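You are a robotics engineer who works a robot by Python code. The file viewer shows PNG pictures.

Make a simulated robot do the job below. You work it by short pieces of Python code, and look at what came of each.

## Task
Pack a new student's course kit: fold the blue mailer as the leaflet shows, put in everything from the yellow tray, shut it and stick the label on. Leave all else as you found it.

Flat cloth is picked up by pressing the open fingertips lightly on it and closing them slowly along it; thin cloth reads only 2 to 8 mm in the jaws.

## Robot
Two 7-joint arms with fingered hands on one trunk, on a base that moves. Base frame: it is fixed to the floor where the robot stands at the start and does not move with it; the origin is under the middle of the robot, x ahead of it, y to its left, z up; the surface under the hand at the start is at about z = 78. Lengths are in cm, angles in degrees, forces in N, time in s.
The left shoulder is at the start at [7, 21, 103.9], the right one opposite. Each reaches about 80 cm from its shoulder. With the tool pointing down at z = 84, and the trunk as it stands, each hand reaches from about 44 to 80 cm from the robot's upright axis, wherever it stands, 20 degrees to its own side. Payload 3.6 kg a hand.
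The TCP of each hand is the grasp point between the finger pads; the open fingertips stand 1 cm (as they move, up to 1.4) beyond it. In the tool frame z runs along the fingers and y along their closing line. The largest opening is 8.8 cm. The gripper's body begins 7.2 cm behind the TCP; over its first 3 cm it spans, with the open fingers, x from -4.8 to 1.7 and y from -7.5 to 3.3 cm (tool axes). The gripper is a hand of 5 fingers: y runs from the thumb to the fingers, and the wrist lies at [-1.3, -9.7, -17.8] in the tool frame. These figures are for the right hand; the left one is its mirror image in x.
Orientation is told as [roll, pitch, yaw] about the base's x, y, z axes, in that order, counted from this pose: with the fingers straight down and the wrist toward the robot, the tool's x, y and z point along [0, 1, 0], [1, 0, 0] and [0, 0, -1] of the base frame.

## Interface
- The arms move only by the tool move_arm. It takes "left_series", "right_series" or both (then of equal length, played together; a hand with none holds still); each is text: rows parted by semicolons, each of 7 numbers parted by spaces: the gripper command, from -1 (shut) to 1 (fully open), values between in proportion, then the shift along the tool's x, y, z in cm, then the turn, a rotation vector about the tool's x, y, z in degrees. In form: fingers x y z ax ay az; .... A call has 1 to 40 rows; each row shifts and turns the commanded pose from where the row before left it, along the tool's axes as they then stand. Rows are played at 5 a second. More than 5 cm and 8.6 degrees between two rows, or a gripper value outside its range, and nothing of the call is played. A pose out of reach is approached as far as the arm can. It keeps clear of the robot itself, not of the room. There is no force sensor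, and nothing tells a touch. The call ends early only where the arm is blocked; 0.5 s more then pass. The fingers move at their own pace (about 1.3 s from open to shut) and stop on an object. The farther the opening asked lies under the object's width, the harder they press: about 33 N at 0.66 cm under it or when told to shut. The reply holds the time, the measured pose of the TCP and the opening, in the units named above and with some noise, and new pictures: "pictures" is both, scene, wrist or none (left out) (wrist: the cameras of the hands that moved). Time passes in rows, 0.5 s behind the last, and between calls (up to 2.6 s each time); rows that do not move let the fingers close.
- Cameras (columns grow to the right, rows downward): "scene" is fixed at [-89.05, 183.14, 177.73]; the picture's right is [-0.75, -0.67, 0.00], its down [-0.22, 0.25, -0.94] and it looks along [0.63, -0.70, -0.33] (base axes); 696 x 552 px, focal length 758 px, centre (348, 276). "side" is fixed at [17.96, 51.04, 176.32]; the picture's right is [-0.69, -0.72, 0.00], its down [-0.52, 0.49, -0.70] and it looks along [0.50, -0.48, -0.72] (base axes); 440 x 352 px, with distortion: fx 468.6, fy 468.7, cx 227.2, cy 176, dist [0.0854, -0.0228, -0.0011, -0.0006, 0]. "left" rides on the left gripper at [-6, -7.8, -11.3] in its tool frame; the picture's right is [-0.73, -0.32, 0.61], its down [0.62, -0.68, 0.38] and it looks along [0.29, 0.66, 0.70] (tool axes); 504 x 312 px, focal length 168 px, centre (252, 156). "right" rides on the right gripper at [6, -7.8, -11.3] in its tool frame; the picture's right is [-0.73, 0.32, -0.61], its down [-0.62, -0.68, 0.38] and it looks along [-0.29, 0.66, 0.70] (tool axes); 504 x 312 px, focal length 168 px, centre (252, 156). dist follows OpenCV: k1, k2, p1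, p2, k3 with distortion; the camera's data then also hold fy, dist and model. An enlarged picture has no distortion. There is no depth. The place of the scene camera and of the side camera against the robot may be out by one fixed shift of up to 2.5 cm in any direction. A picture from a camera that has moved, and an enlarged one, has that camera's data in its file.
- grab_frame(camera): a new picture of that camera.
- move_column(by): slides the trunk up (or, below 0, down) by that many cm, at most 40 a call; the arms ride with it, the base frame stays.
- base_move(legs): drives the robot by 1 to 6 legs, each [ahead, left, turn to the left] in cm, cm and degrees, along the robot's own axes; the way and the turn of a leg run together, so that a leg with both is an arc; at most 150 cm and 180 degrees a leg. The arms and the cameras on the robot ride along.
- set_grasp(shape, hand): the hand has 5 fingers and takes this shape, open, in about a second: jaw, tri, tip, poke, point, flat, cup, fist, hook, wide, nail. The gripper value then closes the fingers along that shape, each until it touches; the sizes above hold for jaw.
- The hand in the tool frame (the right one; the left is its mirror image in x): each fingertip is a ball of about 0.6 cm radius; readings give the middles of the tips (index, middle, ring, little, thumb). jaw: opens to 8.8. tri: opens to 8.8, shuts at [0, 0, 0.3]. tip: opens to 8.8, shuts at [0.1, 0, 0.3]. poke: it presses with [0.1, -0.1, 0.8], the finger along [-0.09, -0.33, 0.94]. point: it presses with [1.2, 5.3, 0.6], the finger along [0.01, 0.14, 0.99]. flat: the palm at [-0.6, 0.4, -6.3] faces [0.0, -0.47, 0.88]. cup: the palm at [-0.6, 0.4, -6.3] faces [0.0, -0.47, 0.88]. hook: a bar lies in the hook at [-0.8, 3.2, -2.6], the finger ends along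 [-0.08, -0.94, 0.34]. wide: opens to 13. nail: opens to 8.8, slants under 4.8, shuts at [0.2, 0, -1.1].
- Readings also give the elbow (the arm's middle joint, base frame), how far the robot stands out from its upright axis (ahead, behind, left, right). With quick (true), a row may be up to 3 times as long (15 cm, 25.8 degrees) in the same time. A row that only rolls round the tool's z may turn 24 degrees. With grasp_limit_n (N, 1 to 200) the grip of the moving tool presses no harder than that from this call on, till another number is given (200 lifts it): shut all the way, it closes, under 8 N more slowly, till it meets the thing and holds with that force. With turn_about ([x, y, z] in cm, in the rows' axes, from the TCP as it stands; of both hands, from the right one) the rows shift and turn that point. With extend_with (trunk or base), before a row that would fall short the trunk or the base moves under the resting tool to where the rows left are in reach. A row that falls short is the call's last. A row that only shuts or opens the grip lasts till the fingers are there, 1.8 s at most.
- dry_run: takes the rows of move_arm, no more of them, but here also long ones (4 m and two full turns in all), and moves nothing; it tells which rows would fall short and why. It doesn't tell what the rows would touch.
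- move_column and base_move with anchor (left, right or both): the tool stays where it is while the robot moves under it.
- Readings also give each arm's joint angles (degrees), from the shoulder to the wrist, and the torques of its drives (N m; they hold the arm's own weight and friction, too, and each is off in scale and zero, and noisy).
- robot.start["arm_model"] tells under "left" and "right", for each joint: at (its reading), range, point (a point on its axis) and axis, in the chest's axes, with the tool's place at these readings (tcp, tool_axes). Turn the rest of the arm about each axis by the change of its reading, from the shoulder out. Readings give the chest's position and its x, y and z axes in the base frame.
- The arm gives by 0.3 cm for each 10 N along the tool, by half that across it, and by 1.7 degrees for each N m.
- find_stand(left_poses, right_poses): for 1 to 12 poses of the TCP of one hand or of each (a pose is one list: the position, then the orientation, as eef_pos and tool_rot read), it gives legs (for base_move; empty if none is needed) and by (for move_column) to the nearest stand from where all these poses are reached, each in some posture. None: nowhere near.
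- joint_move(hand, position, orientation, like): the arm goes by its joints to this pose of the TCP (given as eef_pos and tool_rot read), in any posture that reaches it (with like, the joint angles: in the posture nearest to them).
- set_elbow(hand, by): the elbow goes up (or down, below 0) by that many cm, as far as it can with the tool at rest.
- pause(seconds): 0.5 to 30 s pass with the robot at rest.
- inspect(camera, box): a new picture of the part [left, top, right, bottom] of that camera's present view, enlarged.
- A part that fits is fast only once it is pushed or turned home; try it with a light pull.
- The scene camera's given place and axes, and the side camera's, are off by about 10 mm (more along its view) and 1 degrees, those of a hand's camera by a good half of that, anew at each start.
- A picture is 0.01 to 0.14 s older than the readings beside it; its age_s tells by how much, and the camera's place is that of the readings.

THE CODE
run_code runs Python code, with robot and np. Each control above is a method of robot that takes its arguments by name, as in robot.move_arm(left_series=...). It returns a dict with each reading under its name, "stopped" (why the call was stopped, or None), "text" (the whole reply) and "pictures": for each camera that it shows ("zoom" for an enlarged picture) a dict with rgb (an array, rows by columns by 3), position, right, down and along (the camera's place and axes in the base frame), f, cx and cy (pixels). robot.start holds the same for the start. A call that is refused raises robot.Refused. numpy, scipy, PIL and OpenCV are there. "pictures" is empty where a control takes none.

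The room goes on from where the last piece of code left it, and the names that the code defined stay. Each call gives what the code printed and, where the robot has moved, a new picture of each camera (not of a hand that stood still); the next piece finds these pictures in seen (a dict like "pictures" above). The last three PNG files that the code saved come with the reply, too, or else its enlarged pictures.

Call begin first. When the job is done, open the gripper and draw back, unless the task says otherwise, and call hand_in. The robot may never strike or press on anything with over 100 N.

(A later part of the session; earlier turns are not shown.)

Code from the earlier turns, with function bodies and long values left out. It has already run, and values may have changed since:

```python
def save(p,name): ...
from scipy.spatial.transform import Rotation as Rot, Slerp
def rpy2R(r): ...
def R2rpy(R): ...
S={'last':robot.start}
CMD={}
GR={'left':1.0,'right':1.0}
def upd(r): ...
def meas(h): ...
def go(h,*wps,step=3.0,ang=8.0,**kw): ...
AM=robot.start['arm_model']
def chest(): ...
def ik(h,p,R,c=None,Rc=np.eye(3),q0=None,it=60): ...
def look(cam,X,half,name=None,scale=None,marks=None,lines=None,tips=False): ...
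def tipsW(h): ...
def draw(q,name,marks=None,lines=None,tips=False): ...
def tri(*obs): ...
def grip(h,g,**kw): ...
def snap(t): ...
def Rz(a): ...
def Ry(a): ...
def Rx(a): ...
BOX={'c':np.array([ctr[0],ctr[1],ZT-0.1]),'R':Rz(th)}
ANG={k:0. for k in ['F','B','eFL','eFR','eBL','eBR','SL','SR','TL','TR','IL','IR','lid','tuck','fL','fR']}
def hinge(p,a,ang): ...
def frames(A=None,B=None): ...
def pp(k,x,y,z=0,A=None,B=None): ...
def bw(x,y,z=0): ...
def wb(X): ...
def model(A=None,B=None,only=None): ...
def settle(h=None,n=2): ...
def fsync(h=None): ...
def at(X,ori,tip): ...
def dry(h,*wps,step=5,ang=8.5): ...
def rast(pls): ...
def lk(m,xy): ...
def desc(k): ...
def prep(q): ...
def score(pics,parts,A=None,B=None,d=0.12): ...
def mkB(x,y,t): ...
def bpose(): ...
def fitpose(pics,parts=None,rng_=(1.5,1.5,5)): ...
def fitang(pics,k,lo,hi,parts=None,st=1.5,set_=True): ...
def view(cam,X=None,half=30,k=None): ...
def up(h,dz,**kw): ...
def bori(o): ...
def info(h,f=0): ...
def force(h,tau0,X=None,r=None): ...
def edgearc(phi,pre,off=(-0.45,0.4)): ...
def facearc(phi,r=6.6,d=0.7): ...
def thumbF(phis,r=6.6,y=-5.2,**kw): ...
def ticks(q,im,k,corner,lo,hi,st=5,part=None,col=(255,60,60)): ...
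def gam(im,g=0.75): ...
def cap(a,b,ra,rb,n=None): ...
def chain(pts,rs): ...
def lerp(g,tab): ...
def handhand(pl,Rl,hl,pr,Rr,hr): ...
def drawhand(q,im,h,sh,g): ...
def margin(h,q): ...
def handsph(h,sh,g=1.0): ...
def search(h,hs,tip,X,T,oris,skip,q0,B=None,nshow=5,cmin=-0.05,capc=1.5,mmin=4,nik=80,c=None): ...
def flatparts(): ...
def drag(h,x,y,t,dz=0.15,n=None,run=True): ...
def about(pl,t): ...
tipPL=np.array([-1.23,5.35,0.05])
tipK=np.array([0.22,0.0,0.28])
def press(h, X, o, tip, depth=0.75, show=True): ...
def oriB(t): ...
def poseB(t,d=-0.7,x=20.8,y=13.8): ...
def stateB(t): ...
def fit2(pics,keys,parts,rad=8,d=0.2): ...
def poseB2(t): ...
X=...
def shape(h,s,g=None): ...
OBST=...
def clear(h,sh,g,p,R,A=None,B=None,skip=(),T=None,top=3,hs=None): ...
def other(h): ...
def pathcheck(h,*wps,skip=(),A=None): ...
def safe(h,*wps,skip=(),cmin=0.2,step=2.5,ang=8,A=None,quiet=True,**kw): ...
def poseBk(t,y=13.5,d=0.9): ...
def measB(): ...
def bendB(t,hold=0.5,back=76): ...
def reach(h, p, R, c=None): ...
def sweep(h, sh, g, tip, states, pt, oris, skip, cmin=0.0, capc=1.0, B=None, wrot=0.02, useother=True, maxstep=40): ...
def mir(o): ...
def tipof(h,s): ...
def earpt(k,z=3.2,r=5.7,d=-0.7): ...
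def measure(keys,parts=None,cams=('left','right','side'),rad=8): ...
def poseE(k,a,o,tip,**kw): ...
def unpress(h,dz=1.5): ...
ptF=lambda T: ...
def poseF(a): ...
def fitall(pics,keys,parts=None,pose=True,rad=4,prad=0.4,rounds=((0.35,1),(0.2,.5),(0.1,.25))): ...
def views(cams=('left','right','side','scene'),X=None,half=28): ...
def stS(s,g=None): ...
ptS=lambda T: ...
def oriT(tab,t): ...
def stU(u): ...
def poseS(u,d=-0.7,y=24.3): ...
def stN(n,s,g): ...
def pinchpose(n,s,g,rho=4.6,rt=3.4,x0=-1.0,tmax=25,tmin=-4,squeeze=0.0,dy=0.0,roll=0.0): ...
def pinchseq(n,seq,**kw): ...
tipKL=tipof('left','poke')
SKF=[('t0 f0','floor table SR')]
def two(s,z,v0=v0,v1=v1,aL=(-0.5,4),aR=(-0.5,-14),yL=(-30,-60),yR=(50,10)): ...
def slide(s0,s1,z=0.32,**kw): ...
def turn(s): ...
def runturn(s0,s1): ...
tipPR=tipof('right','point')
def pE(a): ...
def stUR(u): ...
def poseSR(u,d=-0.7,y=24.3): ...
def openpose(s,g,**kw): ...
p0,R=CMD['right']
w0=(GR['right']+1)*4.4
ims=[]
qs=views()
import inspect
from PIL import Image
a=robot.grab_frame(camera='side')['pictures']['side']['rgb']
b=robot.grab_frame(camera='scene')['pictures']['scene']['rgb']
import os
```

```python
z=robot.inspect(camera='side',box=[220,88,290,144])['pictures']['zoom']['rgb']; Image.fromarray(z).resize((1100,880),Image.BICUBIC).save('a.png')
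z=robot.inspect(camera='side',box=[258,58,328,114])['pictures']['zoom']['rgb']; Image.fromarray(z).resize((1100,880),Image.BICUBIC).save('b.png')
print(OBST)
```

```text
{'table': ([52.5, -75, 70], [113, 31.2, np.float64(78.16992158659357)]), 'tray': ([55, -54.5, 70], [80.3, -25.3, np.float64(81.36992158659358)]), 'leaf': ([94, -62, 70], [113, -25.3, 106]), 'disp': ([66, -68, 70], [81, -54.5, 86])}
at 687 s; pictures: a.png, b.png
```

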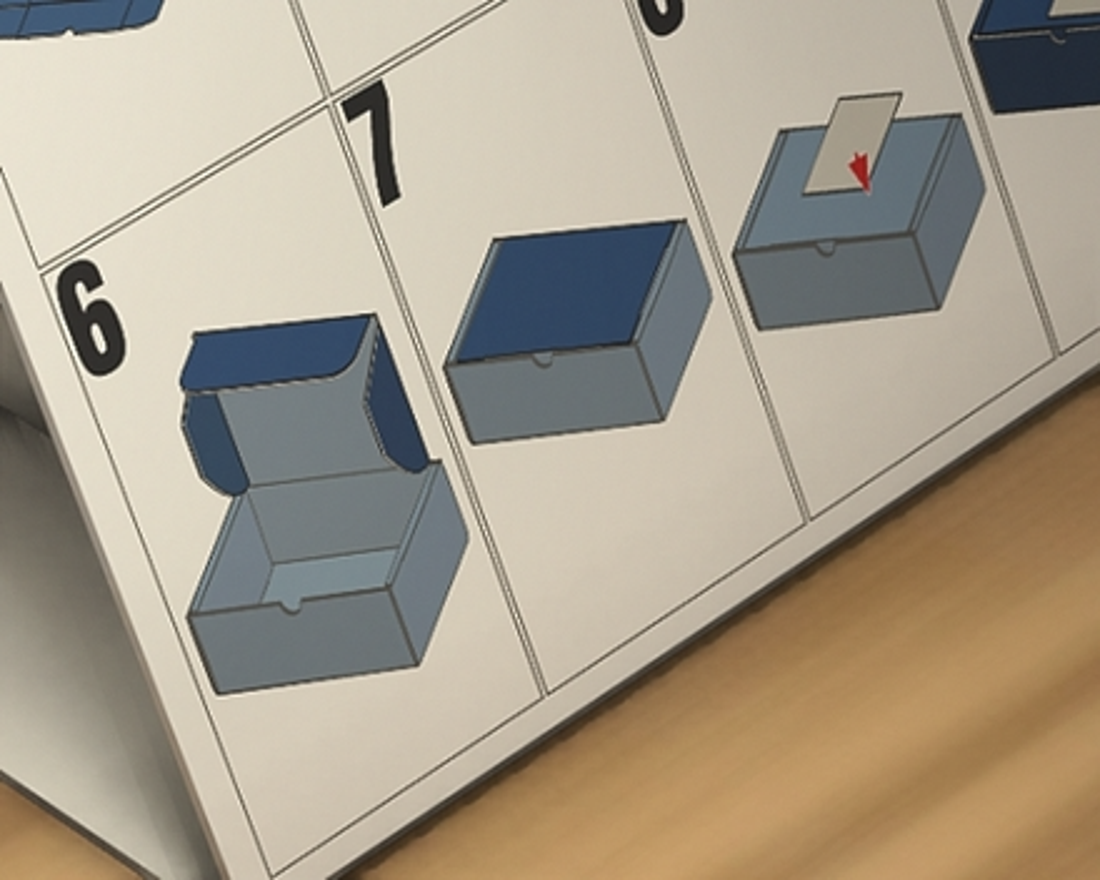

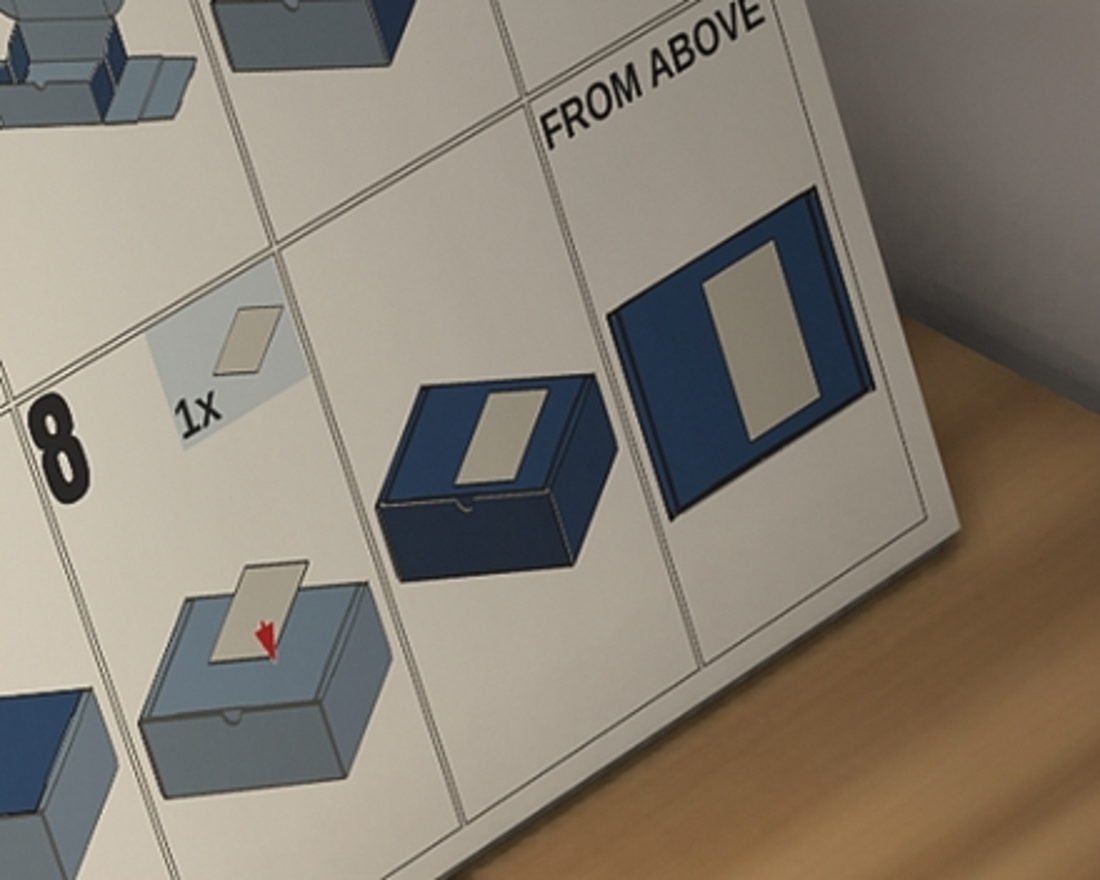

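```python
for g in [1,0.3,0,-0.5]:
    s,n=handsph('right','jaw',g); print(g,[(k,s[n==k][-1].round(2).tolist()) for k in ['t0','t1','t2','t3','t4']])
s,n=handsph('right','jaw',0); 
for a,b in zip(n,s): print(a,b.round(1).tolist(),end='; ')
print(); print(SKF,tipK,tipKL,tipPL,tipPR)
print(S['last']['left_joint angles'],S['last']['right_joint angles'],AM['right']['range'])
X=bw([4,0,13]); look('side',X,26,'a',lines=model(),tips=True); look('scene',X,26,'b',lines=model(),tips=True)
```

```text
1 [('t0', [0.5, 4.95, 0.2, 0.6]), ('t1', [-0.9, 5.0, 0.35, 0.6]), ('t2', [-2.3, 5.0, 0.0, 0.6]), ('t3', [-3.6, 4.8, -1.6, 0.6]), ('t4', [0.0, -5.0, 0.1, 0.6])]
0.3 [('t0', [0.5, 3.42, 0.25, 0.6]), ('t1', [-0.9, 3.44, 0.35, 0.6]), ('t2', [-2.3, 3.49, 0.0, 0.6]), ('t3', [-3.6, 3.51, -1.28, 0.6]), ('t4', [0.0, -3.49, 0.15, 0.6])]
0 [('t0', [0.5, 2.76, 0.28, 0.6]), ('t1', [-0.9, 2.77, 0.35, 0.6]), ('t2', [-2.3, 2.85, 0.0, 0.6]), ('t3', [-3.6, 2.95, -1.14, 0.6]), ('t4', [0.0, -2.85, 0.18, 0.6])]
-0.5 [('t0', [0.5, 1.66, 0.3, 0.6]), ('t1', [-0.9, 1.66, 0.34, 0.6]), ('t2', [-2.3, 1.73, 0.0, 0.6]), ('t3', [-3.6, 1.91, -1.0, 0.6]), ('t4', [0.0, -1.76, 0.21, 0.6])]
f0 [0.6, 2.7, -6.8, 0.8]; f0 [0.6, 2.8, -6.3, 0.7]; f0 [0.6, 3.0, -5.8, 0.7]; f0 [0.6, 3.1, -5.2, 0.7]; f0 [0.5, 3.2, -4.7, 0.7]; f0 [0.5, 3.4, -4.2, 0.7]; f0 [0.5, 3.5, -3.7, 0.7]; f0 [0.5, 3.6, -3.1, 0.7]; f0 [0.5, 3.6, -3.1, 0.7]; f0 [0.5, 3.6, -2.6, 0.6]; f0 [0.5, 3.5, -2.1, 0.6]; f0 [0.5, 3.5, -1.6, 0.6]; f0 [0.5, 3.4, -1.0, 0.6]; f0 [0.5, 3.1, -0.4, 0.6]; t0 [0.5, 2.8, 0.3, 0.6]; f1 [-0.9, 2.6, -6.8, 0.8]; f1 [-0.9, 2.9, -6.3, 0.7]; f1 [-0.9, 3.1, -5.9, 0.7]; f1 [-0.9, 3.4, -5.4, 0.7]; f1 [-0.9, 3.6, -4.9, 0.7]; f1 [-0.9, 3.9, -4.4, 0.7]; f1 [-0.9, 4.1, -4.0, 0.7]; f1 [-0.9, 4.4, -3.5, 0.7]; f1 [-0.9, 4.7, -3.0, 0.7]; f1 [-0.9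, 4.7, -3.0, 0.7]; f1 [-0.9, 4.5, -2.5, 0.6]; f1 [-0.9, 4.3, -1.9, 0.6]; f1 [-0.9, 4.2, -1.4, 0.6]; f1 [-0.9, 4.0, -0.8, 0.6]; f1 [-0.9, 3.4, -0.2, 0.6]; t1 [-0.9, 2.8, 0.4, 0.6]; f2 [-2.3, 2.3, -7.0, 0.8]; f2 [-2.3, 2.6, -6.5, 0.7]; f2 [-2.3, 2.8, -5.9, 0.7]; f2 [-2.3, 3.1, -5.4, 0.7]; f2 [-2.3, 3.4, -4.9, 0.7]; f2 [-2.3, 3.6, -4.4, 0.7]; f2 [-2.3, 3.9, -3.8, 0.7]; f2 [-2.3, 4.2, -3.3, 0.7]; f2 [-2.3, 4.2, -3.3, 0.7]; f2 [-2.3, 4.0, -2.7, 0.6]; f2 [-2.3, 3.9, -2.2, 0.6]; f2 [-2.3, 3.8, -1.6, 0.6]; f2 [-2.3, 3.7, -1.1, 0.6]; f2 [-2.3, 3.3, -0.5, 0.6]; t2 [-2.3, 2.8, 0.0, 0.6]; f3 [-3.7, 1.8, -7.3, 0.8]; f3 [-3.7, 2.0, -6.8, 0.7]; f3 [-3.7, 2.2, -6.3, 0.7]; f3 [-3.6, 2.4, -5.8, 0.7]; f3 [-3.6, 2.6, -5.2, 0.7]; f3 [-3.6, 2.8, -4.7, 0.7]; f3 [-3.6, 3.0, -4.2, 0.7]; f3 [-3.6, 3.0, -4.2, 0.7]; f3 [-3.6, 3.0, -3.6, 0.6]; f3 [-3.6, 3.1, -3.0, 0.6]; f3 [-3.6, 3.1, -2.4, 0.6]; f3 [-3.6, 3.0, -1.8, 0.6]; t3 [-3.6, 3.0, -1.1, 0.6]; f4 [0.3, -2.4, -7.8, 1.2]; f4 [0.2, -2.6, -7.0, 1.2]; f4 [0.2, -2.8, -6.1, 1.1]; f4 [0.1, -3.1, -5.3, 1.0]; f4 [0.0, -3.3, -4.4, 0.9]; f4 [0.0, -3.3, -4.4, 0.9]; f4 [0.0, -3.3, -3.9, 0.9]; f4 [0.0, -3.3, -3.3, 0.8]; f4 [0.0, -3.3, -2.7, 0.8]; f4 [0.0, -3.3, -2.1, 0.7]; f4 [0.0, -3.3, -1.6, 0.7]; f4 [0.0, -3.1, -0.7, 0.6]; t4 [0.0, -2.8, 0.2, 0.6]; palm [-0.2, -4.2, -10.2, 2.0]; palm [-0.1, -3.4, -9.8, 1.9]; palm [0.0, -2.5, -9.4, 1.8]; palm [0.1, -1.7, -9.0, 1.6]; palm [0.2, -0.8, -8.6, 1.5]; palm [0.3, -0.0, -8.3, 1.4]; palm [0.4, 0.8, -7.9, 1.3]; palm [0.5, 1.7, -7.5, 1.2]; palm [0.6, 2.5, -7.1, 1.0]; palm [-1.0, -4.2, -10.2, 2.0]; palm [-1.0, -3.4, -9.8, 1.9]; palm [-1.0, -2.6, -9.4, 1.8]; palm [-1.0, -1.7, -9.0, 1.6]; palm [-1.0, -0.9, -8.6, 1.5]; palm [-1.0, -0.1, -8.3, 1.4]; palm [-0.9, 0.7, -7.9, 1.3]; palm [-0.9, 1.6, -7.5, 1.2]; palm [-0.9, 2.4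, -7.1, 1.0]; palm [-1.9, -4.2, -10.2, 2.0]; palm [-1.9, -3.4, -9.8, 1.9]; palm [-2.0, -2.6, -9.5, 1.8]; palm [-2.0, -1.8, -9.1, 1.6]; palm [-2.1, -1.1, -8.8, 1.5]; palm [-2.1, -0.3, -8.4, 1.4]; palm [-2.2, 0.5, -8.0, 1.3]; palm [-2.2, 1.3, -7.7, 1.2]; palm [-2.3, 2.1, -7.3, 1.0]; palm [-2.7, -4.2, -10.2, 2.0]; palm [-2.8, -3.4, -9.8, 1.9]; palm [-3.0, -2.5, -9.5, 1.7]; palm [-3.1, -1.7, -9.1, 1.6]; palm [-3.3, -0.9, -8.7, 1.5]; palm [-3.4, -0.1, -8.3, 1.3]; palm [-3.6, 0.8, -8.0, 1.2]; palm [-3.7, 1.6, -7.6, 1.0]; wrist [-1.3, -5.6, -12.3, 3.3]; wrist [-1.3, -7.0, -14.1, 3.8]; wrist [-1.3, -8.3, -16.0, 4.3]; wrist [-1.3, -9.7, -17.8, 4.8]; cam [1.0, -7.0, -14.0, 1.0]; cam [1.8, -7.3, -13.8, 1.0]; cam [2.7, -7.5, -13.5, 1.0]; cam [3.5, -7.8, -13.3, 1.0]; cam [4.3, -8.1, -13.1, 1.0]; cam [5.2, -8.3, -12.8, 1.0]; cam [6.0, -8.6, -12.6, 1.0]; cam [6.1, -8.4, -12.5, 1.6]; 
[('t0 f0', 'floor table SR')] [0.22 0.   0.28] [-0.22  0.    0.28] [-1.23  5.35  0.05] [1.23 5.35 0.05]
[77.8, 21.5, -93.1, 89.5, 78.7, -55.2, 0.2] [61.2, 63.9, -81.9, 127.6, 54.0, -46.5, 11.3] [[-66.0, 170.0], [-23.0, 147.0], [-147.0, 147.0], [2.0, 144.0], [-164.0, 164.0], [-81.0, 81.0], [-172.0, 172.0]]
Traceback (most recent call last):
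  File "code101", line 7, in <module>
    X=bw([4,0,13]); look('side',X,26,'a',lines=model(),tips=True); look('scene',X,26,'b',lines=model(),tips=True)
TypeError: bw() missing 1 required positional argument: 'y'
at 687 s; pictures: none, as the robot has not moved
```

```python
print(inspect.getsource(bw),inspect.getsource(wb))
X=bw(4,0,13); look('side',X,26,'a',lines=model(),tips=True); look('scene',X,26,'b',lines=model(),tips=True)
def tips_of(h,sh,g):
    s,n=handsph(h,sh,g); return {k:s[n==k][-1][:3] for k in ['t0','t1','t2','t3','t4'] if (n==k).any()}
def wrench(h,g,inner,a,dirv,psi,n=np.array([0,0,1.])):
    # pose of the tool in a panel's flat frame: inner digit at a, other digit along dirv; psi turns about that line
    t=tips_of(h,'jaw',g); ti,to=(t['t4'],t['t0']) if inner=='t4' else (t['t0'],t['t4'])
    d=to-ti; L=np.linalg.norm(d); e1=d/L; e3=np.array([0,0,1.]); e3=e3-e1*(e3@e1); e3/=np.linalg.norm(e3); Et=np.c_[e1,np.cross(e3,e1),e3]
    return Et,ti,L
def tuckpose(h,g,inner,s1,y1,beta,psi,side=-1):
    Et,ti,L=wrench(h,g,inner,None,None,None)
    dz=-1.42; r=np.sqrt(L*L-dz*dz); f1=np.array([r*np.cos(np.radians(beta)),side*r*np.sin(np.radians(beta)),dz])/L
    f3=np.array([0,-side,0.]); f3=f3-f1*(f3@f1); f3/=np.linalg.norm(f3); f3=Rot.from_rotvec(np.radians(psi)*f1).apply(f3)
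    R=np.c_[f1,np.cross(f3,f1),f3]@Et.T; a=np.array([28.5+s1,y1,0.71]); return a-R@ti,R,a+f1*L
def inW(T,p,R): return T[:3,:3]@p+T[:3,3],T[:3,:3]@R
res=[]
for fR in [0,85]:
  for inner in ['t4','t0']:
    for g in [-0.3,-0.1]:
        hs=handsph('right','jaw',g)
        for beta in [-15,0,15]:
            for psi in [-30,-20,-10,0,10,20,30]:
                for y1 in [-7.8]:
                    p,R,b=tuckpose('right',g,inner,1.2,y1,beta,psi)
                    cs=[];ms=[]
                    for th in [0,30,60,90,112]:
                        T=frames({'tuck':th,'fR':fR,'lid':0,'B':90}); P,RR=inW(T['tuck'],p,R)
                        cs.append(clear('right',None,None,P,RR,T=T,hs=hs,skip=[('t0 t4','tuck lid')])[0]); ms.append(round(reach('right',P,RR)))
                    res.append((min(cs)[0],fR,inner,g,beta,psi,y1,min(cs),ms,b.round(1)))
res.sort(key=lambda a:-a[0])
for fR in [0,85]:
  for inner in ['t4','t0']:
    for r in [r for r in res if r[1]==fR and r[2]==inner][:6]: print(r[1:])
```

```text
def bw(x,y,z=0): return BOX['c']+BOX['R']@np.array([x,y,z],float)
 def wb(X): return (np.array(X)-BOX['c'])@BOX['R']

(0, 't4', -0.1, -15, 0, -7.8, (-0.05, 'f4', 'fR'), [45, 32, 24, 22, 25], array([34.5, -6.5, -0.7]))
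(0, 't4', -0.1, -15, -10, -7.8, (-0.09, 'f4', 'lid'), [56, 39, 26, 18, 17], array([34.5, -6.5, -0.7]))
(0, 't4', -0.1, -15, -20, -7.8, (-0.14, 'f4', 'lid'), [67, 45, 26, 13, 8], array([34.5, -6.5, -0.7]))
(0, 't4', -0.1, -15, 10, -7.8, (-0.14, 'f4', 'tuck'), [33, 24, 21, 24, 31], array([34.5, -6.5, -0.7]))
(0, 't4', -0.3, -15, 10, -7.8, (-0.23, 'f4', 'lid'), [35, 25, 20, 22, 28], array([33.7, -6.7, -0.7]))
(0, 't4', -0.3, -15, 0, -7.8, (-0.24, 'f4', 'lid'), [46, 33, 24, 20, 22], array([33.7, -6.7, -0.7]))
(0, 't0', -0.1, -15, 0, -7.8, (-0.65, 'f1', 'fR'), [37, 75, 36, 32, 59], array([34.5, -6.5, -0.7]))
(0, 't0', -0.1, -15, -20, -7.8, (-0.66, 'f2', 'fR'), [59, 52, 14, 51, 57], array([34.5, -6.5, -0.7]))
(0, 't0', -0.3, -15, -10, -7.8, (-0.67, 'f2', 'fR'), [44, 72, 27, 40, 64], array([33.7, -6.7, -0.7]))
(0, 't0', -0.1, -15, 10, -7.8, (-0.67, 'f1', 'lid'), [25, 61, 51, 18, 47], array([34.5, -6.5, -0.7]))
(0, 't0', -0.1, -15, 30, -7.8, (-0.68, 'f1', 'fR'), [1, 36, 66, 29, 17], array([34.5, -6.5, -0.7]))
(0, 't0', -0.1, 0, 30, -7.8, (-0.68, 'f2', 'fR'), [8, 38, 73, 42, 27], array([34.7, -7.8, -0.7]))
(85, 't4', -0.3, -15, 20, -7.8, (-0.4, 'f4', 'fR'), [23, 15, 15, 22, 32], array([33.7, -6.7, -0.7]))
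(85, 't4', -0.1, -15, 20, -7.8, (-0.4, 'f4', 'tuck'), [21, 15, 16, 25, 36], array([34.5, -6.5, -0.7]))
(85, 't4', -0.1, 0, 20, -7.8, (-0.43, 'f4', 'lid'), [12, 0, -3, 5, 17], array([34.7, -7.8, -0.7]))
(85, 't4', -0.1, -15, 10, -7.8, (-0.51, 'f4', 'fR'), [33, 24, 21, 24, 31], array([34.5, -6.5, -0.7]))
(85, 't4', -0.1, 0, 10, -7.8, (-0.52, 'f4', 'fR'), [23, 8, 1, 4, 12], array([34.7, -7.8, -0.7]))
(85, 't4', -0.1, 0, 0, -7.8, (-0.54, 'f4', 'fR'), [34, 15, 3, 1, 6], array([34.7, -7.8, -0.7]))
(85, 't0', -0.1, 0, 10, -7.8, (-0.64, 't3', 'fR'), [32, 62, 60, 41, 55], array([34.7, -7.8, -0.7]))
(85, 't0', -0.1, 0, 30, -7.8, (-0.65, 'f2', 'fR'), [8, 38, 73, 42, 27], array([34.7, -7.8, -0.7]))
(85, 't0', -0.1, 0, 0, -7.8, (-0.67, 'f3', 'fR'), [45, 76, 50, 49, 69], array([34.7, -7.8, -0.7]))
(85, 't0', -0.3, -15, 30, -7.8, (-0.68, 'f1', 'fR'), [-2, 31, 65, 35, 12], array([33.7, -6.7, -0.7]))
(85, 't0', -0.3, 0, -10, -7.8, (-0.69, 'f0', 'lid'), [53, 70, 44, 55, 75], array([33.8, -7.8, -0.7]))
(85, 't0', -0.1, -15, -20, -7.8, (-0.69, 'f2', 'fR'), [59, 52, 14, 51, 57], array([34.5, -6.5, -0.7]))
at 687 s; pictures: a.png, b.png
```

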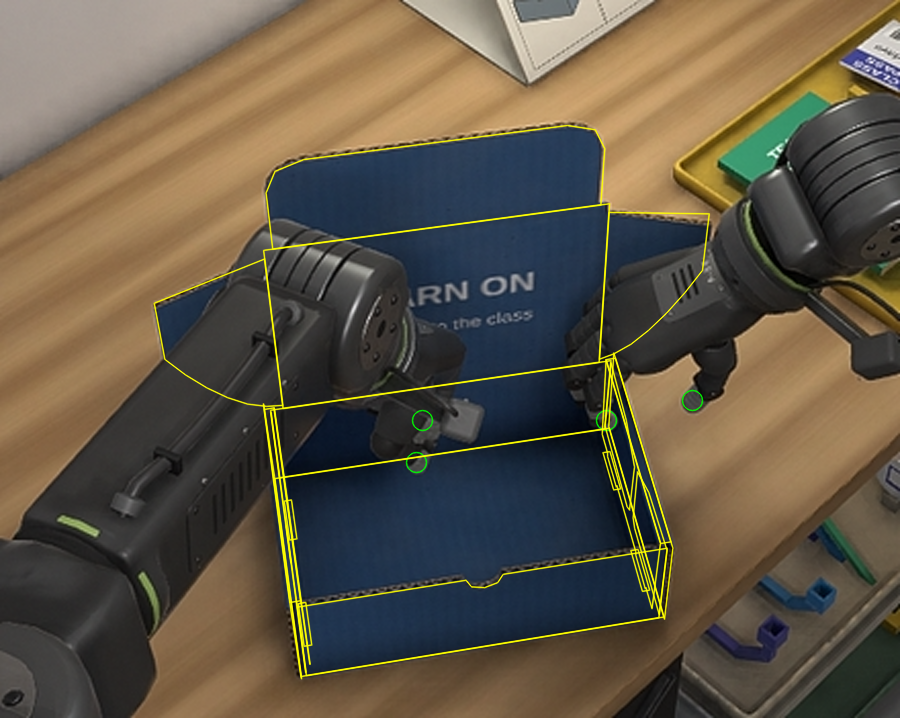

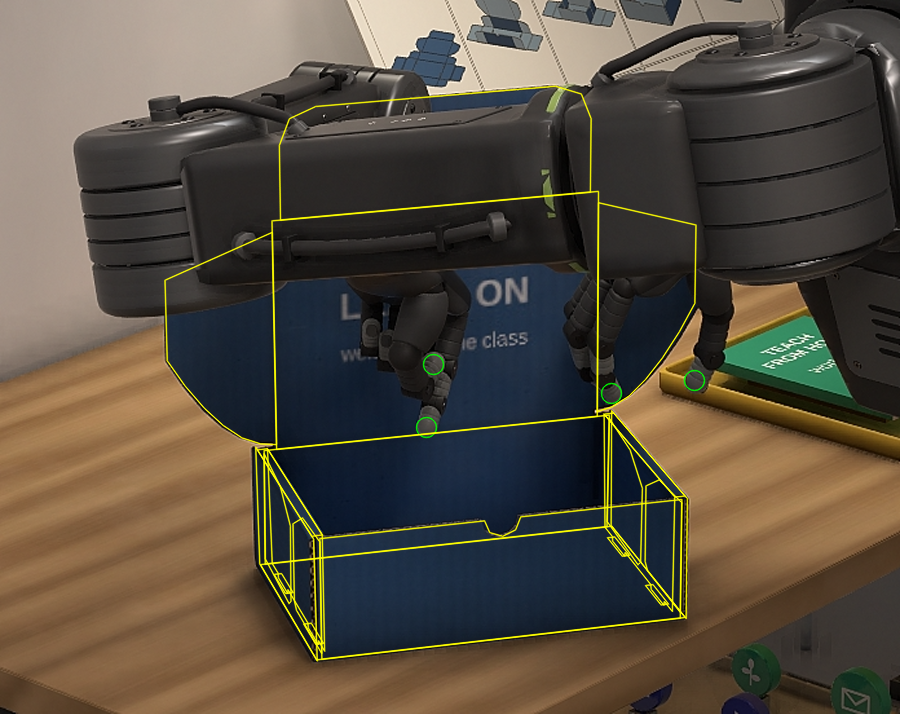

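```python
ANG.update(fR=-3)
g=-0.1; hs=handsph('right','jaw',g)
def tuckW(th,p,R,lid=None):
    A={'tuck':th} if lid is None else {'tuck':th,'lid':lid}
    T=frames(A); return inW(T['tuck'],p,R),T
for beta,psi in [(-15,0),(-15,-10),(-25,0),(-25,10),(-25,-10)]:
    p,R,b=tuckpose('right',g,'t4',1.5,-7.9,beta,psi); print(beta,psi,b.round(1))
    q=np.array(S['last']['right_joint angles'])
    for th in [112,90,60,30,0,-25]:
        (P,RR),T=tuckW(th,p,R)
        q,e=ik('right',P,RR,q0=q,it=80)
        print('  ',th,P.round(1),np.round(R2rpy(RR)),q.round(),round(e,2),round(margin('right',q)),clear('right',None,None,P,RR,T=T,hs=hs,skip=[('t0 t4','tuck lid')])[:2], (P+RR@[-1.3,-9.7,-17.8]).round())
```

```text
-15 0 [34.8 -6.6 -0.7]
   112 [64.6 -1.6 98.4] [-91.   0. 134.] [ 60.  66. -91. 102.   8.  47. -37.] 0.0 34 [(0.04, 'f4', 'tuck'), (0.22, 'f4', 'fR')] [ 58. -21.  99.]
   90 [64.5 -1.5 99.8] [-86. -21. 133.] [ 60.  66. -91. 102.  19.  51. -24.] 0.01 30 [(0.04, 'f4', 'tuck'), (0.62, 'f4', 'fR')] [ 58. -21.  99.]
   60 [ 65.   -1.9 101.8] [-75. -50. 126.] [ 58.  66. -91. 103.  34.  53.  -7.] 0.0 28 [(0.04, 'f4', 'tuck'), (0.83, 'f4', 'lid')] [ 58. -20.  98.]
   30 [ 66.3  -2.7 103.1] [-34. -74.  88.] [ 58.  66. -91. 105.  49.  52.   9.] 0.0 29 [(0.04, 'f4', 'tuck'), (0.82, 'f4', 'lid')] [ 57. -20.  98.]
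   0 [ 67.9  -3.8 103.5] [ 59. -65.  -1.] [ 57.  67. -90. 107.  65.  47.  25.] 0.0 34 [(0.04, 'f4', 'tuck'), (0.83, 'f4', 'lid')] [ 56. -20.  98.]
   -25 [ 69.3  -4.7 103.1] [ 76. -42. -15.] [ 57.  68. -90. 108.  78.  40.  38.] 0.0 36 [(0.04, 'f4', 'tuck'), (0.82, 'f4', 'lid')] [ 56. -19.  99.]
-15 -10 [34.8 -6.6 -0.7]
   112 [64.6 -1.6 98.3] [-101.    1.  134.] [ 27.  58. -50.  97. -11.  55. -30.] 0.01 26 [(0.08, 'f0', 'tuck'), (0.19, 'f4', 'fR')] [ 59. -21.  96.]
   90 [64.4 -1.5 99.8] [-96. -21. 134.] [ 24.  58. -49. 100.   1.  53. -19.] 0.01 28 [(0.08, 'f0', 'tuck'), (0.7, 'f4', 'fR')] [ 58. -20.  96.]
   60 [ 65.   -1.9 101.7] [-86. -50. 127.] [ 21.  59. -47. 104.  18.  47.  -5.] 0.0 34 [(0.08, 'f0', 'tuck'), (1.03, 'f4', 'lid')] [ 56. -19.  96.]
   30 [ 66.2  -2.7 103.1] [-47. -75.  91.] [ 18.  60. -44. 110.  37.  38.   8.] 0.0 34 [(0.08, 'f0', 'tuck'), (1.01, 'f4', 'lid')] [ 55. -18.  97.]
   0 [ 67.9  -3.8 103.5] [ 50. -65.  -2.] [ 14.  60. -38. 114.  57.  25.  17.] 0.0 30 [(0.08, 'f0', 'tuck'), (1.04, 'f4', 'lid')] [ 54. -18.  99.]
   -25 [ 69.3  -4.7 103.1] [ 67. -42. -16.] [ 10.  56. -28. 116.  79.  10.  17.] 0.02 28 [(0.08, 'f0', 'tuck'), (1.0, 'f4', 'lid')] [ 54. -18. 101.]
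-25 0 [34.5 -5.8 -0.7]
   112 [65.  -1.3 98.4] [-92.  -1. 124.] [ 25.  63. -50. 109. -10.  35. -24.] 0.0 35 [(-0.0, 'f4', 'tuck'), (0.51, 'f4', 'lid')] [ 56. -19.  99.]
   90 [64.8 -1.2 99.9] [-83. -21. 122.] [ 26.  64. -50. 110.   1.  35. -10.] 0.0 34 [(-0.0, 'f4', 'tuck'), (0.89, 'f4', 'lid')] [ 55. -19. 100.]
   60 [ 65.3  -1.6 101.7] [-65. -47. 112.] [ 27.  65. -51. 111.  14.  33.   9.] 0.0 33 [(-0.0, 'f4', 'tuck'), (1.04, 'f4', 'lid')] [ 56. -19. 100.]
   30 [ 66.6  -2.4 103. ] [-20. -66.  73.] [ 30.  66. -52. 110.  28.  30.  28.] 0.0 34 [(-0.0, 'f4', 'tuck'), (1.02, 'f4', 'lid')] [ 56. -20. 101.]
   0 [ 68.2  -3.4 103.4] [ 45. -58.  14.] [ 33.  66. -55. 109.  39.  26.  48.] 0.0 35 [(-0.0, 'f4', 'tuck'), (1.04, 'f4', 'lid')] [ 57. -20. 101.]
   -25 [ 69.5  -4.3 102.9] [ 68. -38.  -4.] [ 37.  66. -59. 107.  46.  22.  66.] 0.0 37 [(-0.0, 'f4', 'tuck'), (0.99, 'f4', 'lid')] [ 57. -21. 101.]
-25 10 [34.5 -5.8 -0.7]
   112 [65.  -1.3 98.5] [-82.  -1. 123.] [ 68.  70. -98. 113.  15.  28. -34.] 0.0 31 [(-0.15, 'f4', 'tuck'), (0.51, 'f4', 'lid')] [ 56. -19. 102.]
   90 [64.8 -1.2 99.9] [-73. -21. 121.] [  72.   70. -101.  111.   22.   34.  -17.] 0.01 33 [(-0.15, 'f4', 'tuck'), (0.82, 'f4', 'lid')] [ 57. -20. 103.]
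   60 [ 65.4  -1.5 101.7] [-54. -47. 110.] [  74.   69. -103.  108.   32.   41.    5.] 0.0 36 [(-0.15, 'f4', 'tuck'), (0.86, 'f4', 'lid')] [ 58. -20. 102.]
   30 [ 66.6  -2.4 103. ] [ -9. -65.  72.] [  75.   67. -105.  104.   42.   45.   27.] 0.0 36 [(-0.15, 'f4', 'tuck'), (0.89, 'f4', 'lid')] [ 59. -21. 102.]
   0 [ 68.2  -3.4 103.4] [ 54. -57.  15.] [  75.   65. -106.  101.   53.   46.   48.] 0.0 35 [(-0.15, 'f4', 'tuck'), (0.87, 'f4', 'lid')] [ 60. -21. 100.]
   -25 [ 69.5  -4.3 102.9] [ 78. -38.  -3.] [  74.   64. -108.   99.   61.   45.   66.] 0.01 36 [(-0.15, 'f4', 'tuck'), (0.85, 'f4', 'lid')] [ 60. -21.  99.]
-25 -10 [34.5 -5.8 -0.7]
   112 [64.9 -1.3 98.4] [-102.   -1.  125.] [  7.  47. -24. 104. -30.  47. -17.] 0.0 34 [(0.11, 'f0', 'tuck'), (0.49, 'f4', 'fR')] [ 56. -19.  96.]
   90 [64.8 -1.2 99.8] [-93. -21. 123.] [  5.  48. -24. 108. -21.  41.  -2.] 0.0 36 [(0.11, 'f0', 'tuck'), (0.92, 'f4', 'lid')] [ 55. -19.  97.]
   60 [ 65.3  -1.6 101.7] [-76. -48. 113.] [  5.  51. -23. 112.  -8.  31.  17.] 0.0 32 [(0.11, 'f0', 'tuck'), (1.13, 'f4', 'lid')] [ 54. -18.  98.]
   30 [ 66.5  -2.4 103. ] [-31. -67.  74.] [  6.  53. -24. 115.   6.  20.  35.] 0.0 29 [(0.11, 'f0', 'tuck'), (1.14, 'f4', 'lid')] [ 54. -18. 100.]
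   0 [ 68.1  -3.4 103.4] [ 36. -59.  13.] [ 10.  57. -27. 116.  20.  10.  54.] 0.0 28 [(0.11, 'f0', 'tuck'), (1.1, 'f4', 'lid')] [ 54. -18. 102.]
   -25 [ 69.5  -4.3 103. ] [ 59. -39.  -5.] [ 17.  61. -33. 114.  32.   4.  69.] 0.0 30 [(0.11, 'f0', 'tuck'), (1.09, 'f4', 'lid')] [ 56. -19. 103.]
at 687 s; pictures: none, as the robot has not moved
```

```python
oL=bori([0,-9,-35]); XL=bw(-0.5,2,0.7)
wp=[at(bw(-0.5,2,8),oL,tipKL),at(XL+[0,0,1.2],oL,tipKL)]
pathcheck('left',*wp,skip=SKF); dry('left',*wp,at(XL-[0,0,0.7],oL,tipKL))
g=-0.2; pT,RT,bT=tuckpose('right',g,'t4',1.4,-7.9,-18,-3); print(bT)
(P0,R0),T=tuckW(0,pT,RT)
# loosened pose: rolled back about the middle between the tips
ax=BOX['R']@np.array([0,1.,0])
def rotabout(P,R,c,ax,deg):
    Q=Rot.from_rotvec(np.radians(deg)*ax).as_matrix(); return c+Q@(P-c),Q@R
P1,R1=rotabout(P0,R0,P0,ax,24)
print(clear('right','jaw',0.1,P1,R1),clear('right','jaw',g,P0,R0))
P2=P1-ax*7
Pm=bw(-1,-17,20)
wpR=[(CMD['right'][0]+[0,0,4],None),(Pm,bori([30,-10,70]),0.1),(P2,R1,0.1),(P1,R1,0.1)]
pathcheck('right',*wpR); dry('right',*wpR); print(R2rpy(BOX['R'].T@CMD['right'][1]),R2rpy(BOX['R'].T@R1),wb(P2))
```

```text
path left (2.38, 'f4', 'F', '14/14') other hand (5.4, 'palm', 'f1')
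dry left 6 ok
[34.22 -6.5  -0.71]
[(1.23, 'f4', 'tuck'), (1.84, 't4', 'lid'), (2.41, 'f4', 'fR')] [(-0.01, 't4', 'tuck'), (0.8, 'f4', 'lid'), (1.41, 'f4', 'fR')]
path right (-0.32, 'wrist', 'tray', '34/58') other hand (5.1, 'f1', 'palm')
dry right 22 ['row 14 (row 14: joint 5, 6 at its end (1 is at the shoulder); short by 0.3 cm and 3.0 degrees; another posture of the arm reaches the last pose; with extend_with the robot looks for a place from which the rows are in reach)']
[-74.4   22.12  31.68] [13.72 19.89 35.66] [  6.91 -14.44  24.91]
at 687 s; pictures: scene, side
```

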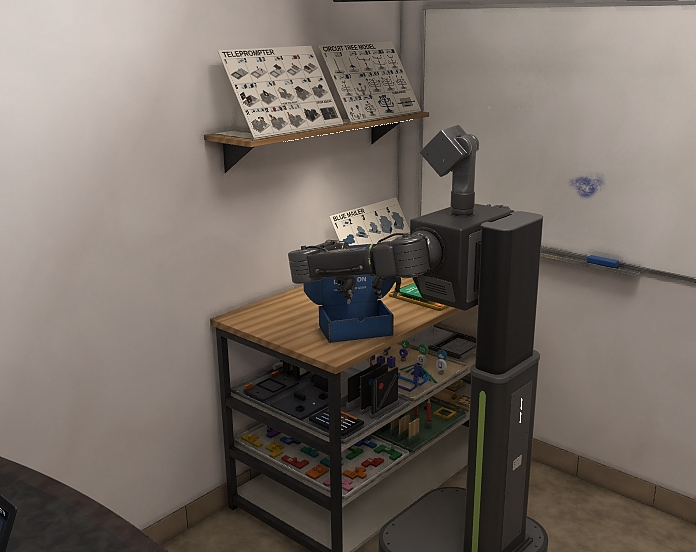

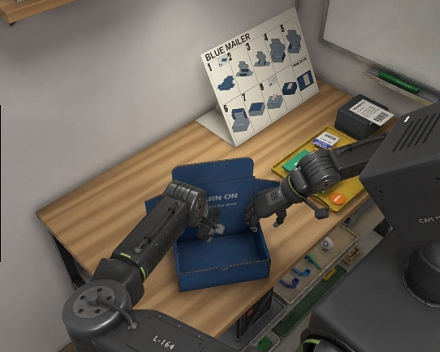

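```python
import types
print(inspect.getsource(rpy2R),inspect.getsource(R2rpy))
used=set()
def names(co):
    s=set(co.co_names)
    for c in co.co_consts:
        if isinstance(c,types.CodeType): s|=names(c)
    return s
import dis
def gl(co):
    s={i.argval for i in dis.get_instructions(co) if i.opname=='LOAD_GLOBAL'}
    for c in co.co_consts:
        if isinstance(c,types.CodeType): s|=gl(c)
    return s
U={}
for k,f in list(globals().items()):
    if isinstance(f,types.FunctionType) and f.__globals__ is globals():
        for n_ in gl(f.__code__):
            if n_ in globals() and not isinstance(globals()[n_],(types.FunctionType,types.ModuleType,type)): U.setdefault(n_,[]).append(k)
print({k:v[:4] for k,v in U.items()})
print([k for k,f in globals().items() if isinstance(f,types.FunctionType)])
```

```text
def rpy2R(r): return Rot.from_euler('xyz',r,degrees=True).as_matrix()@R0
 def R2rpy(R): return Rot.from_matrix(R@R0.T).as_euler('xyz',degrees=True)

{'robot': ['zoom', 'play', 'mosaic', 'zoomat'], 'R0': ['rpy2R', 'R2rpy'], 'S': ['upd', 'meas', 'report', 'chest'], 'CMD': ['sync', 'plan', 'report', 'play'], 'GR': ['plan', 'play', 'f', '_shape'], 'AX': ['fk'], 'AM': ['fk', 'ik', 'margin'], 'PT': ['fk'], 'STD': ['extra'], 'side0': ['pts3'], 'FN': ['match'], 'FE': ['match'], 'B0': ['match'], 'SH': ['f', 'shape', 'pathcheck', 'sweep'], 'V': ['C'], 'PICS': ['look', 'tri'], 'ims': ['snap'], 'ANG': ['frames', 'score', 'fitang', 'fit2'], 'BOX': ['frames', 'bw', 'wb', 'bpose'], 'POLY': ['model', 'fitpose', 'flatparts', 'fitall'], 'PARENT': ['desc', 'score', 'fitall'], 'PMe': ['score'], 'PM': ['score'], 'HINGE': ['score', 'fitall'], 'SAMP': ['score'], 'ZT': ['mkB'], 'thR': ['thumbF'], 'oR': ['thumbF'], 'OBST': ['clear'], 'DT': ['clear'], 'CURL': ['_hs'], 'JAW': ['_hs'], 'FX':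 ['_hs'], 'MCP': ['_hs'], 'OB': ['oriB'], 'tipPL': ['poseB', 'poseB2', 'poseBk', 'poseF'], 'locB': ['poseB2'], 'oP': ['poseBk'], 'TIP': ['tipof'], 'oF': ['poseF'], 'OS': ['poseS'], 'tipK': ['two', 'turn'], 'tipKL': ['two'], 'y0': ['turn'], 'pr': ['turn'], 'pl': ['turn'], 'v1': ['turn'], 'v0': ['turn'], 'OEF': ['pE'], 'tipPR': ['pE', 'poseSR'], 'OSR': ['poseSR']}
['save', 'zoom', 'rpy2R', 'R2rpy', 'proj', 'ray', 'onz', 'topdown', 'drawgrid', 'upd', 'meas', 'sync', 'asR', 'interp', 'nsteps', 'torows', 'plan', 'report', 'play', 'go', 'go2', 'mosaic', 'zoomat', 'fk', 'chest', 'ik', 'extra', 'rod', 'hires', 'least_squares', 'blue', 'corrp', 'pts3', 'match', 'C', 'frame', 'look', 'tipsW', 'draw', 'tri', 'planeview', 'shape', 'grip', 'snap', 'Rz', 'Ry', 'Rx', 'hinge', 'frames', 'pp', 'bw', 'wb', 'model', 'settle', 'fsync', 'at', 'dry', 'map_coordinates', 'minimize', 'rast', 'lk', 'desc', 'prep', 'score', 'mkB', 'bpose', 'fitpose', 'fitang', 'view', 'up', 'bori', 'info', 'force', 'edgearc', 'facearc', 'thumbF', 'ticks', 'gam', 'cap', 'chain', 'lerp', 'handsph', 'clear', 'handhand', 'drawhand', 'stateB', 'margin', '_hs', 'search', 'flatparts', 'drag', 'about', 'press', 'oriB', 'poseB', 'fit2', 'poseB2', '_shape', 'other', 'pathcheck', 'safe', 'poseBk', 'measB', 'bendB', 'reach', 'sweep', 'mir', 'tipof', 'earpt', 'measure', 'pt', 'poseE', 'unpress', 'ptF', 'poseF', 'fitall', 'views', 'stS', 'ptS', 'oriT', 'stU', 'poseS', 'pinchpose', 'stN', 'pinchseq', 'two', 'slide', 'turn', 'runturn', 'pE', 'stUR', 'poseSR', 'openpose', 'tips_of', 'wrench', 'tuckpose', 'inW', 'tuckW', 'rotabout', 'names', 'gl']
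at 687 s; pictures: none, as the robot has not moved
```

```python
R0=np.array([[0,1,0],[1,0,0],[0,0,-1.]]).T
print(R2rpy(meas('right')[1]),S['last']['right_tool_rot'] if 'right_tool_rot' in S['last'] else [k for k in S['last']])
print(R2rpy(BOX['R'].T@CMD['right'][1]),R2rpy(BOX['R'].T@R1),wb(P2),R2rpy(BOX['R'].T@oL))
(Pw,Rw),T=tuckW(0,pT,RT)
Pm=bw(-1,-17,22)
(_,Rm),_=tuckW(75,pT,RT)
wpR=[(CMD['right'][0]+[0,0,4],None),(Pm,Rm,0.1),(P2,R1,0.1),(P1,R1,0.1)]
pathcheck('right',*wpR); dry('right',*wpR)
```

```text
[-8.1 -1.6 56.7] [-8.1, -1.6, 56.7]
[-8.   -1.84 89.99] [ 71.74 -40.17  20.54] [  6.91 -14.44  24.91] [  0.  -9. -35.]
path right (1.23, 'f4', 'tuck', '63/63') other hand (5.1, 'f1', 'palm')
dry right 26 ok
at 687 s; pictures: scene, side
```

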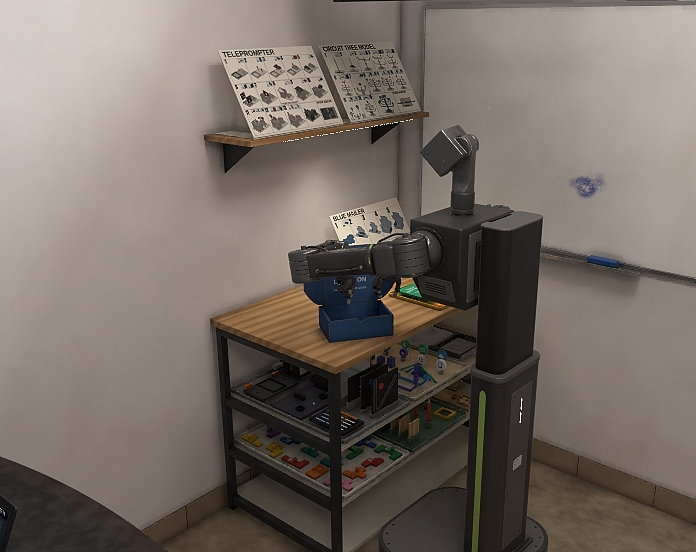

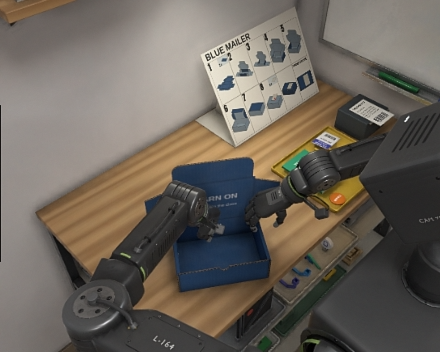

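```python
go('right',*wpR[:3],quiet=True)
safe('left',at(bw(-0.5,2,8),oL,tipKL),at(XL+[0,0,1.2],oL,tipKL),skip=SKF)
fsync('right'); print(CMD['right'][0]-P2, chest()[0])
X=bw(7,-8,23); look('side',X,14,'a',lines=model(),tips=True); look('right',X,14,'b',lines=model(),tips=True); look('scene',X,16,'c',lines=model(),tips=True)
```

```text
path left (2.38, 'f4', 'F', '14/14') other hand (15.3, 'palm', 't4')
dry left 5 ok
[ 0.06 -0.13 -0.23] [ 16.89  12.33 119.3 ]
at 695 s; pictures: scene, right, left, side, a.png, b.png, c.png
```

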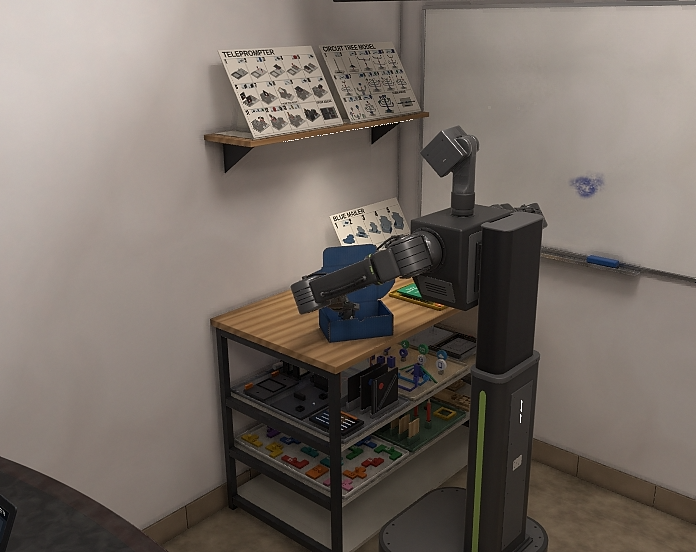

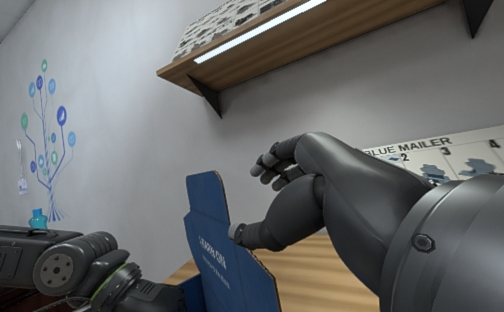

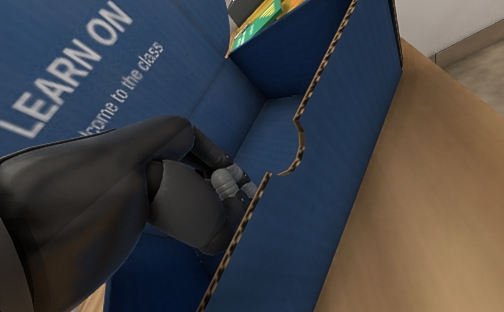

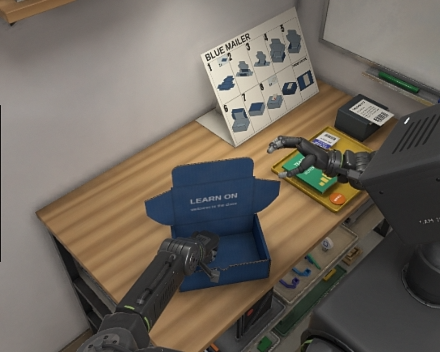

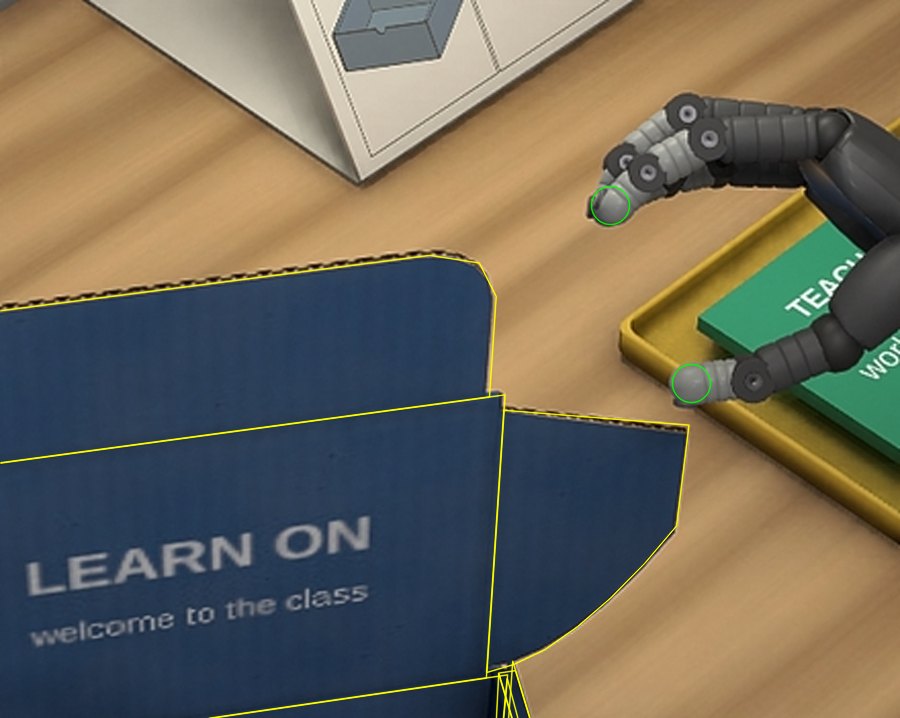

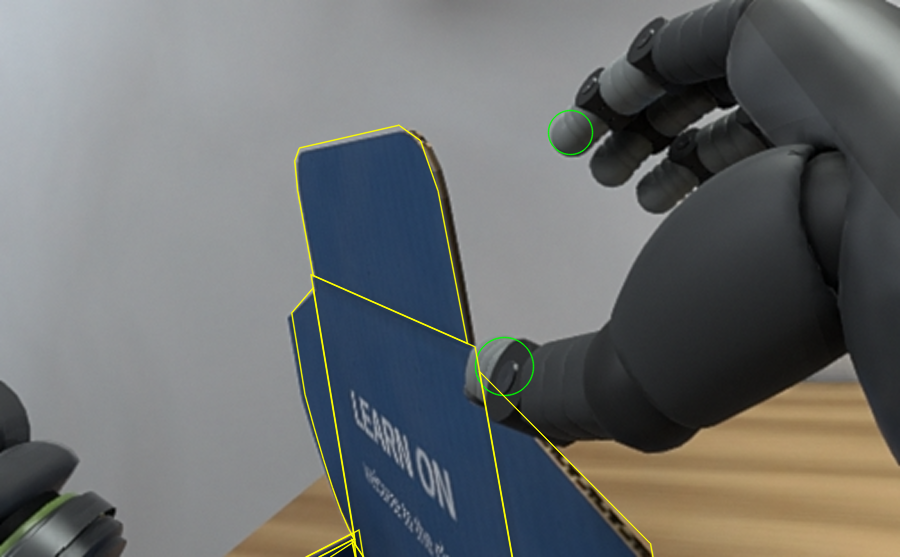

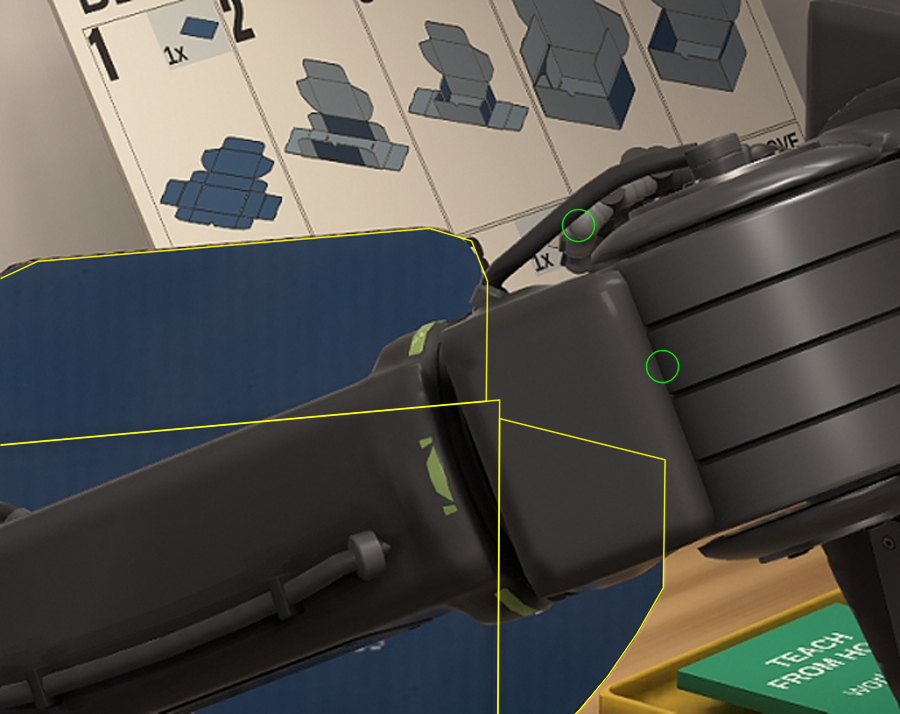

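```python
go('right',(P1,R1,0.1),step=2,quiet=True)
press('left',XL,oL,tipKL,depth=0.65)
go('right',(P1,R1,g),(Pw,Rw,g),quiet=True,ang=6)
def tucksweep(a,b,n):
    return [tuple(tuckW(th,pT,RT)[0]) for th in np.linspace(a,b,n+1)[1:]]
go('right',*tucksweep(0,60,10),quiet=True)
info('right',0); info('left',0)
X=bw(5,-5,21); A={'tuck':55}
look('side',X,14,'a',lines=model(A=A) if 'A' in inspect.signature(model).parameters else model(),tips=True); look('right',X,16,'b',lines=model(A=A),tips=True)
```

```text
left err [ 0.01 -0.14  0.54] tip [-0.36  1.96  0.71] [-0.14, 0.02, 0.17] tau [10.52, 1.58, 2.48, -1.99, -0.22, -0.5, -0.21]
right err [-0.31  0.15 -0.01] tip [ 1.77 -6.56 24.74] [0.49, 2.25, 0.29] tau [8.97, 6.33, 5.09, 0.71, 0.26, 0.06, -0.21]
left err [ 0.15 -0.06  0.38] tip [-0.98  2.33  0.7 ] [-0.34, -0.64, -0.1] tau [10.43, -0.08, 3.06, -0.76, 0.08, -0.2, -0.05]
at 706 s; pictures: scene, right, left, side, a.png, b.png
```

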